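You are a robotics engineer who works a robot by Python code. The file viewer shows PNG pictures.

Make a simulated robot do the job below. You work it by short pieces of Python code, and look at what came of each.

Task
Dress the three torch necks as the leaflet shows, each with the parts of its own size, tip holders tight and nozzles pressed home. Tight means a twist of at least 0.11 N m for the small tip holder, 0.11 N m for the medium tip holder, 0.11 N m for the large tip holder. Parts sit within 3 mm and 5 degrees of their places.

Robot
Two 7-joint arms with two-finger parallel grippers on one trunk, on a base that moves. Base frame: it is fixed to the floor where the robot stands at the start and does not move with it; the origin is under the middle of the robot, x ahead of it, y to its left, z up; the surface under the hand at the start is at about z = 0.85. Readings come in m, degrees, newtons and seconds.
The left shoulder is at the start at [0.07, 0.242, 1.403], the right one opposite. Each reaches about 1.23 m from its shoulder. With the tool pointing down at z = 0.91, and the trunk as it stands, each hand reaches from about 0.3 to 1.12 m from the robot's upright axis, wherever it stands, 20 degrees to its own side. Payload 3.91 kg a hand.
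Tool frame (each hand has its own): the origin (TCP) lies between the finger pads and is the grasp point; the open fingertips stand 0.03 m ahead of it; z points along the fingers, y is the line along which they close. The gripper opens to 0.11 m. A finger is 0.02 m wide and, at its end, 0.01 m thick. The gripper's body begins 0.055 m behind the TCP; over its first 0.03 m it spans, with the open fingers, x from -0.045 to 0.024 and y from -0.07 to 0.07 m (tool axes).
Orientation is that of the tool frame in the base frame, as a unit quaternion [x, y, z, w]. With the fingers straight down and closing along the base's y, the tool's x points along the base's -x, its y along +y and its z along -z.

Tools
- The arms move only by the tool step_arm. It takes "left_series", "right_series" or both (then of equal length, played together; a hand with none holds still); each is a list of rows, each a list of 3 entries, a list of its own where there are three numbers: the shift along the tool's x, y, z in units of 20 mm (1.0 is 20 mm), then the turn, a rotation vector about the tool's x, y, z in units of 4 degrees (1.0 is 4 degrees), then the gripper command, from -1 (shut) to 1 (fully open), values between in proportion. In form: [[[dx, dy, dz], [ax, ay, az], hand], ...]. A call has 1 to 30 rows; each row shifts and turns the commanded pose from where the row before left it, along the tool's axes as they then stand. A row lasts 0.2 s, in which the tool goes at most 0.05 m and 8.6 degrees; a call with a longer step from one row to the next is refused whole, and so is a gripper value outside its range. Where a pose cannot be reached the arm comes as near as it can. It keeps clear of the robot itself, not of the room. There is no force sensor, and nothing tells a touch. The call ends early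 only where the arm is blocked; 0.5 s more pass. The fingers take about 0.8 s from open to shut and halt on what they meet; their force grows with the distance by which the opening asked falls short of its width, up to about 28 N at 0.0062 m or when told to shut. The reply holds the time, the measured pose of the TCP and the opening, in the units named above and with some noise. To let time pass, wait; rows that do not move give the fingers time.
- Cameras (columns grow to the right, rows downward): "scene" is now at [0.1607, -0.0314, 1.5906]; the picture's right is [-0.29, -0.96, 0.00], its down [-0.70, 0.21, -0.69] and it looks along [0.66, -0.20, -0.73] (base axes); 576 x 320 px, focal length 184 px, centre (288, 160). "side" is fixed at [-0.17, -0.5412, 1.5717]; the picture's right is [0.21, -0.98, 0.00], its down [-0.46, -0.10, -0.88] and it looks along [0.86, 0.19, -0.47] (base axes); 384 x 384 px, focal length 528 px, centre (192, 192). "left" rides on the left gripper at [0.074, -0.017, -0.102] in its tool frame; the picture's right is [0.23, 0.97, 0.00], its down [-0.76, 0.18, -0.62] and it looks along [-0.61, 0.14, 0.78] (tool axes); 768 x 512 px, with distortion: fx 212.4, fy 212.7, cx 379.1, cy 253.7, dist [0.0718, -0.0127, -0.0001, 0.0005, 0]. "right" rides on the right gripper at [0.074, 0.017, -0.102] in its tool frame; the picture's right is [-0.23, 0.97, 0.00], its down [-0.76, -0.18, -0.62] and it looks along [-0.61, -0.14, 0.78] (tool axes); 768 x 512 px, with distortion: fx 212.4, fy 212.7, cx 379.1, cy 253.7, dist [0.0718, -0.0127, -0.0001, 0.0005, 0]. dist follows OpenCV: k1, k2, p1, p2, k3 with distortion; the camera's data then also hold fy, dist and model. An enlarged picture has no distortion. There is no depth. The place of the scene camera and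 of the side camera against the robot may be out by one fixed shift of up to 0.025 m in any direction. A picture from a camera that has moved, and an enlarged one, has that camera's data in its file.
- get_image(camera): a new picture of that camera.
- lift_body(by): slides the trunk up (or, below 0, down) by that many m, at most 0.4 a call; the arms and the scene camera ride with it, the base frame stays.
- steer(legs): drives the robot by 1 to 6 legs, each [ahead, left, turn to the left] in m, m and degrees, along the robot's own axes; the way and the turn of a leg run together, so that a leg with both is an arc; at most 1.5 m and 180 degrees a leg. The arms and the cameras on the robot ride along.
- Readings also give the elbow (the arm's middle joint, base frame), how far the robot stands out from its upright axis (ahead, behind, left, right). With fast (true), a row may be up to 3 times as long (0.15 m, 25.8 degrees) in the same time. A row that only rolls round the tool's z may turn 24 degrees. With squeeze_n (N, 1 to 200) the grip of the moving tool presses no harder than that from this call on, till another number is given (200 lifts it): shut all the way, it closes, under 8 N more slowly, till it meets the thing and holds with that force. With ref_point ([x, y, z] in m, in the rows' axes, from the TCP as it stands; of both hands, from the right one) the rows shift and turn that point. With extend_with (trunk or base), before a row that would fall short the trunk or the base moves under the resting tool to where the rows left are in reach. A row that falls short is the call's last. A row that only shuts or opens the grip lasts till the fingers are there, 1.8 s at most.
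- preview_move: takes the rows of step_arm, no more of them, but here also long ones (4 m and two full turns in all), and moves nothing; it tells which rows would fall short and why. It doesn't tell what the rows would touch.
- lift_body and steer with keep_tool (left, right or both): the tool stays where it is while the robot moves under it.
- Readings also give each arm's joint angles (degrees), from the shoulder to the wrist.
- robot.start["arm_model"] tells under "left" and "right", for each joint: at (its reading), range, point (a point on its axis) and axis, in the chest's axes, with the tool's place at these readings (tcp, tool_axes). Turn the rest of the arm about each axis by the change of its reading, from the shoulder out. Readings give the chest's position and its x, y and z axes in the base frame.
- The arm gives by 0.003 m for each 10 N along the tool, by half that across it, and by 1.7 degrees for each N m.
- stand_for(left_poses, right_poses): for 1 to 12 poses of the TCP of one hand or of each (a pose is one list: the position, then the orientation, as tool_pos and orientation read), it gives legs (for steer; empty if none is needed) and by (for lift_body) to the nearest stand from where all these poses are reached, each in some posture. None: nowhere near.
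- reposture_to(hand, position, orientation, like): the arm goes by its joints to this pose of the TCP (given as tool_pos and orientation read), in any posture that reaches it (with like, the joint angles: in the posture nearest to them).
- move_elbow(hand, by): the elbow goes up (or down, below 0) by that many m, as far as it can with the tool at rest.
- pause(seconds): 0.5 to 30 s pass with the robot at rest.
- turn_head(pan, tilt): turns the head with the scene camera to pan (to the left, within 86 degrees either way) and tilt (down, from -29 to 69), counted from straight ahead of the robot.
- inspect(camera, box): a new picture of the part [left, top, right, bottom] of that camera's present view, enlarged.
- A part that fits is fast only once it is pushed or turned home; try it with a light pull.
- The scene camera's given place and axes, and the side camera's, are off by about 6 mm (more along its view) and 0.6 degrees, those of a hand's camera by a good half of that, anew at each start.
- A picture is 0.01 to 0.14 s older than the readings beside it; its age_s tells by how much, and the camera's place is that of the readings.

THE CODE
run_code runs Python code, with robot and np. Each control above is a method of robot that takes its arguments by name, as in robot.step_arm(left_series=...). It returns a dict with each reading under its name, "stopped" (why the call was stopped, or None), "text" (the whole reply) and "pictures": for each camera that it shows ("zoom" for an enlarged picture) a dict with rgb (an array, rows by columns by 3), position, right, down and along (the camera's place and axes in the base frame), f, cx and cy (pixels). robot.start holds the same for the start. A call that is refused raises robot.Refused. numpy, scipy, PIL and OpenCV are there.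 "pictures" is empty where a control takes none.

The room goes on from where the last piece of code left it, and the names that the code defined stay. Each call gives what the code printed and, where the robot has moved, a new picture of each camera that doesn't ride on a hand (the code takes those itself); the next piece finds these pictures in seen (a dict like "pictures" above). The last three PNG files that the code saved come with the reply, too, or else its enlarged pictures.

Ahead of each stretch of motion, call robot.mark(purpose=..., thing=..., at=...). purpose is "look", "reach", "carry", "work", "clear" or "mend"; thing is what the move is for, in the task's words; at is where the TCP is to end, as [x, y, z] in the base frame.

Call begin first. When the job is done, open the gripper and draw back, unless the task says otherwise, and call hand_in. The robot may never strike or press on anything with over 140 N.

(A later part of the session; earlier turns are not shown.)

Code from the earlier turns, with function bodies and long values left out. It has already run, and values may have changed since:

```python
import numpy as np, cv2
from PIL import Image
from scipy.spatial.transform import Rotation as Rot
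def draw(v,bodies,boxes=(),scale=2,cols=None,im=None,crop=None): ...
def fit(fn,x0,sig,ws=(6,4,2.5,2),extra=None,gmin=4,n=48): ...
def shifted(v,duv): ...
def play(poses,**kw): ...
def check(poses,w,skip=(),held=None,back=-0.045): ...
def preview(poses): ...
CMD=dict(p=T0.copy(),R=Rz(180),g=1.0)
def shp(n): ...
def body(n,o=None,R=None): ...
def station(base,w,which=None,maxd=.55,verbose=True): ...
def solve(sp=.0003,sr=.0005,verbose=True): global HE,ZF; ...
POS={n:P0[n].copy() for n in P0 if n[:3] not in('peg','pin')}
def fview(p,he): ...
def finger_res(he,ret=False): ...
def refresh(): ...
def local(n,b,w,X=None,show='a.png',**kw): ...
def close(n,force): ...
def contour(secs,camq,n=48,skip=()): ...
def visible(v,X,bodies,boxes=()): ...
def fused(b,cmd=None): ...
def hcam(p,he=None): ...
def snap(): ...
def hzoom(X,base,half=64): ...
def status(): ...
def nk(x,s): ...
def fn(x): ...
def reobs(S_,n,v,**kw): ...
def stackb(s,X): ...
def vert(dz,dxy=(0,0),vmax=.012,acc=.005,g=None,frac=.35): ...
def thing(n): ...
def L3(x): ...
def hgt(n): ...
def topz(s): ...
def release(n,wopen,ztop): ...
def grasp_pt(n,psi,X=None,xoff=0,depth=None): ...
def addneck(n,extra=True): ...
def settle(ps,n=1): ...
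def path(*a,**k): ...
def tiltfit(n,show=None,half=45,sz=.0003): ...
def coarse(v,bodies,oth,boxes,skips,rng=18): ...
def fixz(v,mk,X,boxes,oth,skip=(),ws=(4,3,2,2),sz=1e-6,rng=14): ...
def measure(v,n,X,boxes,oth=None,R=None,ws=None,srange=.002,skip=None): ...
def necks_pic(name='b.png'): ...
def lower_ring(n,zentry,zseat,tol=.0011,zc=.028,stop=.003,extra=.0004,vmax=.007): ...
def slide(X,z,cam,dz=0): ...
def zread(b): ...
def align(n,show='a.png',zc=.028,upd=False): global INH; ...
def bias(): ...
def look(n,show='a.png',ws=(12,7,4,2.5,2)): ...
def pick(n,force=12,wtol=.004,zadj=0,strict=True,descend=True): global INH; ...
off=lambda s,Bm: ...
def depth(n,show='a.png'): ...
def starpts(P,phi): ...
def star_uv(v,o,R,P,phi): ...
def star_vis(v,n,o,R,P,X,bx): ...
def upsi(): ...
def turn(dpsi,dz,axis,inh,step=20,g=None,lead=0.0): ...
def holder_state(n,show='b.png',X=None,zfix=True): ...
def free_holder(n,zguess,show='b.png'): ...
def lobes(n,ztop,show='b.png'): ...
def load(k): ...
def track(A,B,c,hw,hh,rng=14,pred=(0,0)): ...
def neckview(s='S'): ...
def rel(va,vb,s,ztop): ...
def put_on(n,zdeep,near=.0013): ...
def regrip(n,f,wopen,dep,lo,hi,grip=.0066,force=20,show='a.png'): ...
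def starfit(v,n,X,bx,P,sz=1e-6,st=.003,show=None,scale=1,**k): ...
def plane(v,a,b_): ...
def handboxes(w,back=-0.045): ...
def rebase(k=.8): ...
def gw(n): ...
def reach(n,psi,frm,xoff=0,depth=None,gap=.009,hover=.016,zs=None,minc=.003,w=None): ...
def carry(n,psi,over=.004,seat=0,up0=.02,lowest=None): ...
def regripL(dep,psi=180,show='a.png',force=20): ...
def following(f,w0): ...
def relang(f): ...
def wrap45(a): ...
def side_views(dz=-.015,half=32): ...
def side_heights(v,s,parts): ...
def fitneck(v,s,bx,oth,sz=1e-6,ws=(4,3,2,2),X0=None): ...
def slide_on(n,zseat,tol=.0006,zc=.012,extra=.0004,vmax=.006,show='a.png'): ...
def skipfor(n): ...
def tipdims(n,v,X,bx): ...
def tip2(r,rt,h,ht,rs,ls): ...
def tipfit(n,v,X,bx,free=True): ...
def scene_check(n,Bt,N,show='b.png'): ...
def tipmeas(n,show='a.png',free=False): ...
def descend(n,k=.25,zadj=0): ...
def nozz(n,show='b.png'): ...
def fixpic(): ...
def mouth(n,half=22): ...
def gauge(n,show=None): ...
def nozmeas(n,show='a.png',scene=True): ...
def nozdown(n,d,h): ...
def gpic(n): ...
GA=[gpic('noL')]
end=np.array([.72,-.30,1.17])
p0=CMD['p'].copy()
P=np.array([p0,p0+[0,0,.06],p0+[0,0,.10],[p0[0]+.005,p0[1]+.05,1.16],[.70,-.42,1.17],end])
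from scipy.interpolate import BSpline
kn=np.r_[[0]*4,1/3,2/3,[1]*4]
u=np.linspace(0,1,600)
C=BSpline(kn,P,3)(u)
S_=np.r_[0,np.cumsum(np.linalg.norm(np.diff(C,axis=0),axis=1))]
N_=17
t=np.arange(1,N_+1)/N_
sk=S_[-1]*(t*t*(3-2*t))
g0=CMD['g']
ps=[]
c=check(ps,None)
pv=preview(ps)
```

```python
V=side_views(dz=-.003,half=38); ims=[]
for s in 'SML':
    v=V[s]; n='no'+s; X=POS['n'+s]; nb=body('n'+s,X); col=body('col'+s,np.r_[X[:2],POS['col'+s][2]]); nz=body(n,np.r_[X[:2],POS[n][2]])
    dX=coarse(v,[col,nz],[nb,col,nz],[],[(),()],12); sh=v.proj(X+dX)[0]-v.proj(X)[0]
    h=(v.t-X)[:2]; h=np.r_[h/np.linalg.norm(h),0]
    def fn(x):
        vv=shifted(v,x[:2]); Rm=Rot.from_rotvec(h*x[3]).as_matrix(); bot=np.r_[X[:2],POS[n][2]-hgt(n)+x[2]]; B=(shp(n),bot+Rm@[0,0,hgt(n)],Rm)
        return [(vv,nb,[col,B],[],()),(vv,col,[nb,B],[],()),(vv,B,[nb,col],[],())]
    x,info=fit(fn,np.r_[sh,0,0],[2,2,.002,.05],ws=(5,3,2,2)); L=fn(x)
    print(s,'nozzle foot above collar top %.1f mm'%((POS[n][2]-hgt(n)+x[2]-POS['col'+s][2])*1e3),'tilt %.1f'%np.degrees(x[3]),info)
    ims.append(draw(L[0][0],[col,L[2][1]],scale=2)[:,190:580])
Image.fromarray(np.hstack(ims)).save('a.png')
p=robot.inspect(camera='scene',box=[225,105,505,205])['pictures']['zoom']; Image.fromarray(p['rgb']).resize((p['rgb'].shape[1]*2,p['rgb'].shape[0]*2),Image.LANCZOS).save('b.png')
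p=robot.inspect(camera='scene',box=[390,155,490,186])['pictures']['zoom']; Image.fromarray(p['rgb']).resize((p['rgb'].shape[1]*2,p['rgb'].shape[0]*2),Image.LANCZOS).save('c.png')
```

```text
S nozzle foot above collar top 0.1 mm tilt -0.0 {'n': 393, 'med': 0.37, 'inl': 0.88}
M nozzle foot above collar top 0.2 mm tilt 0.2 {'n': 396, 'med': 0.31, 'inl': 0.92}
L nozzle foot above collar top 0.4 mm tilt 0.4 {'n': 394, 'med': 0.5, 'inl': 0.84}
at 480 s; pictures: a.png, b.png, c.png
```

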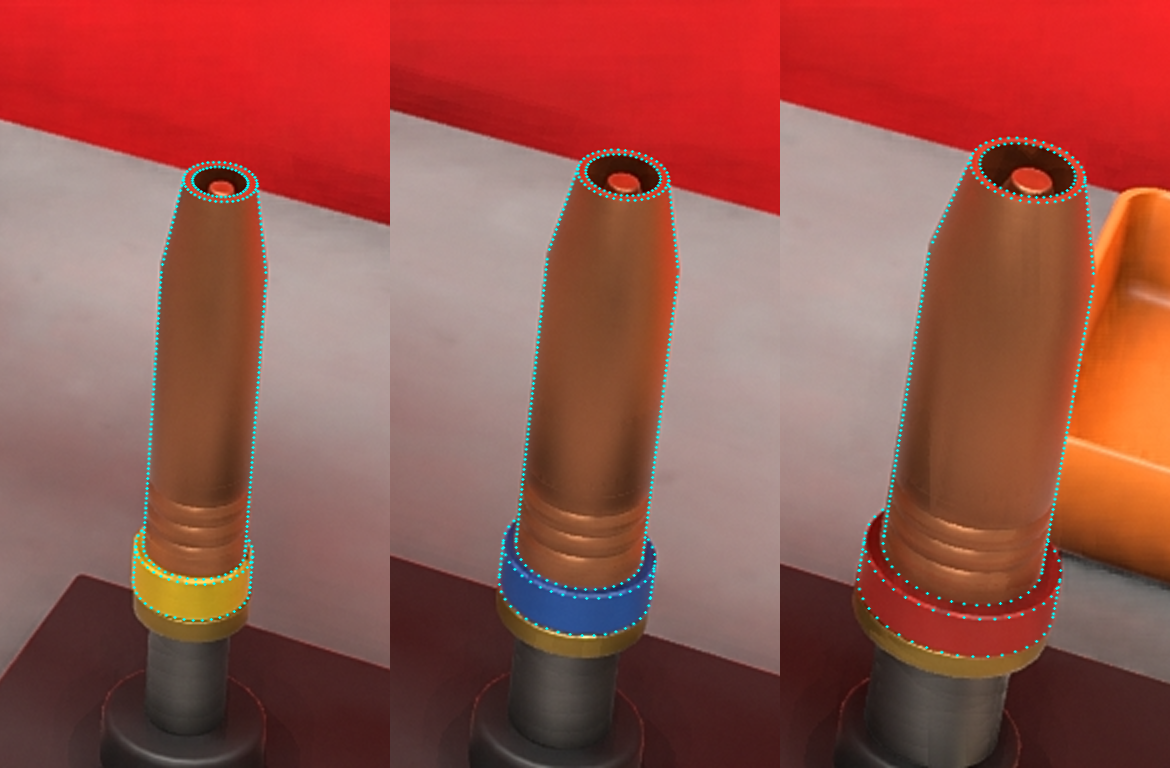

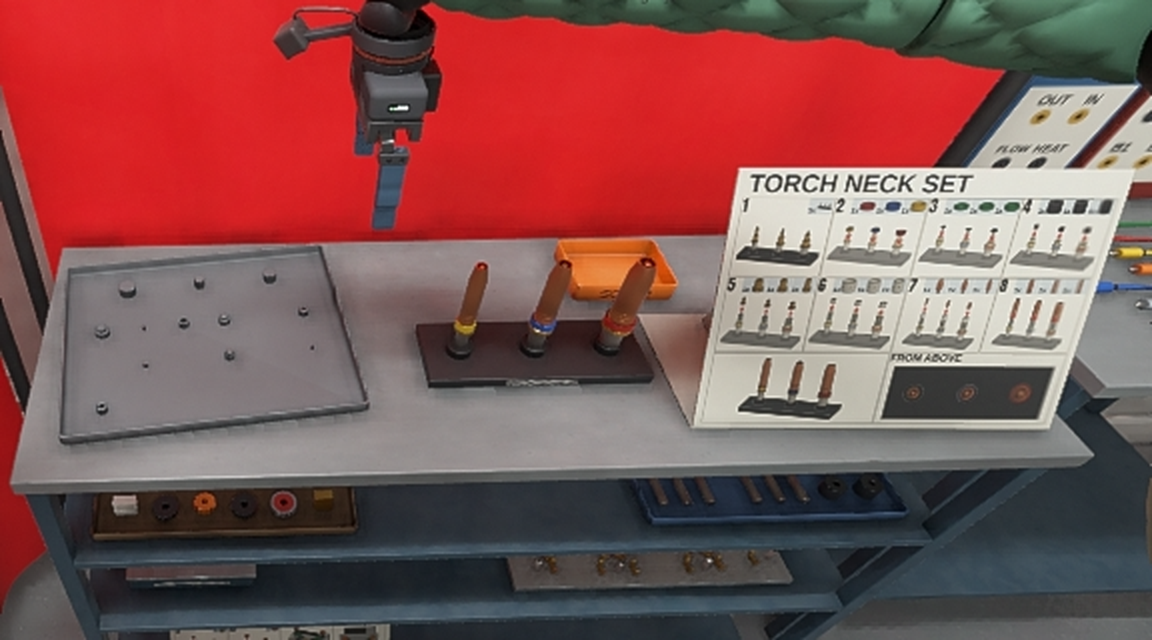

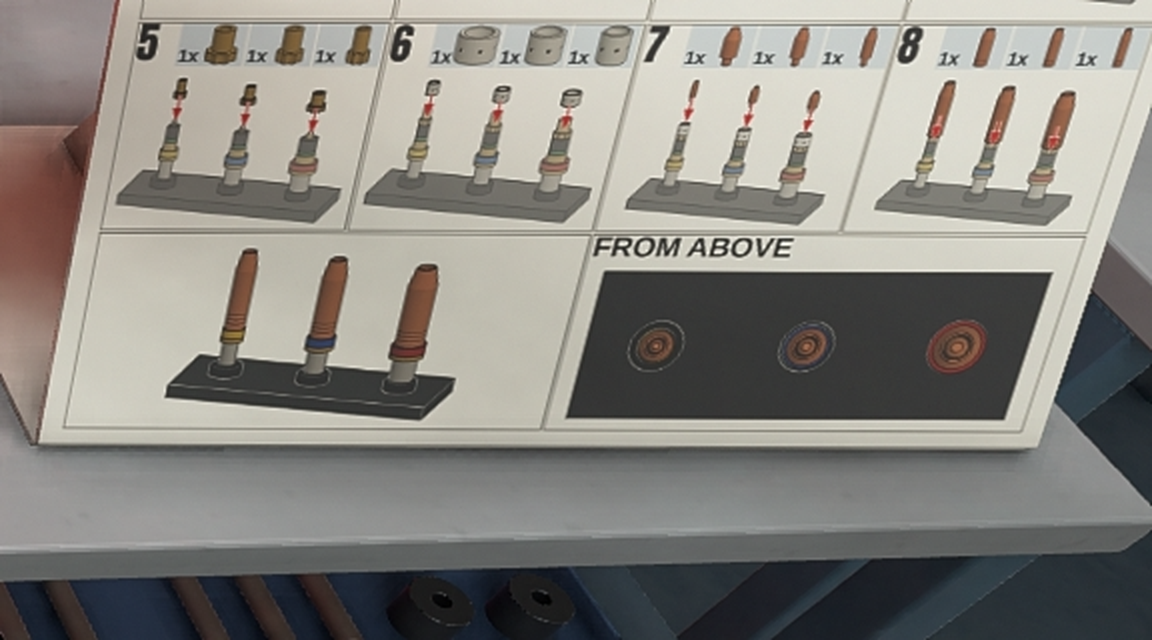

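Request:
hand_in()

```text
Handed in.
```

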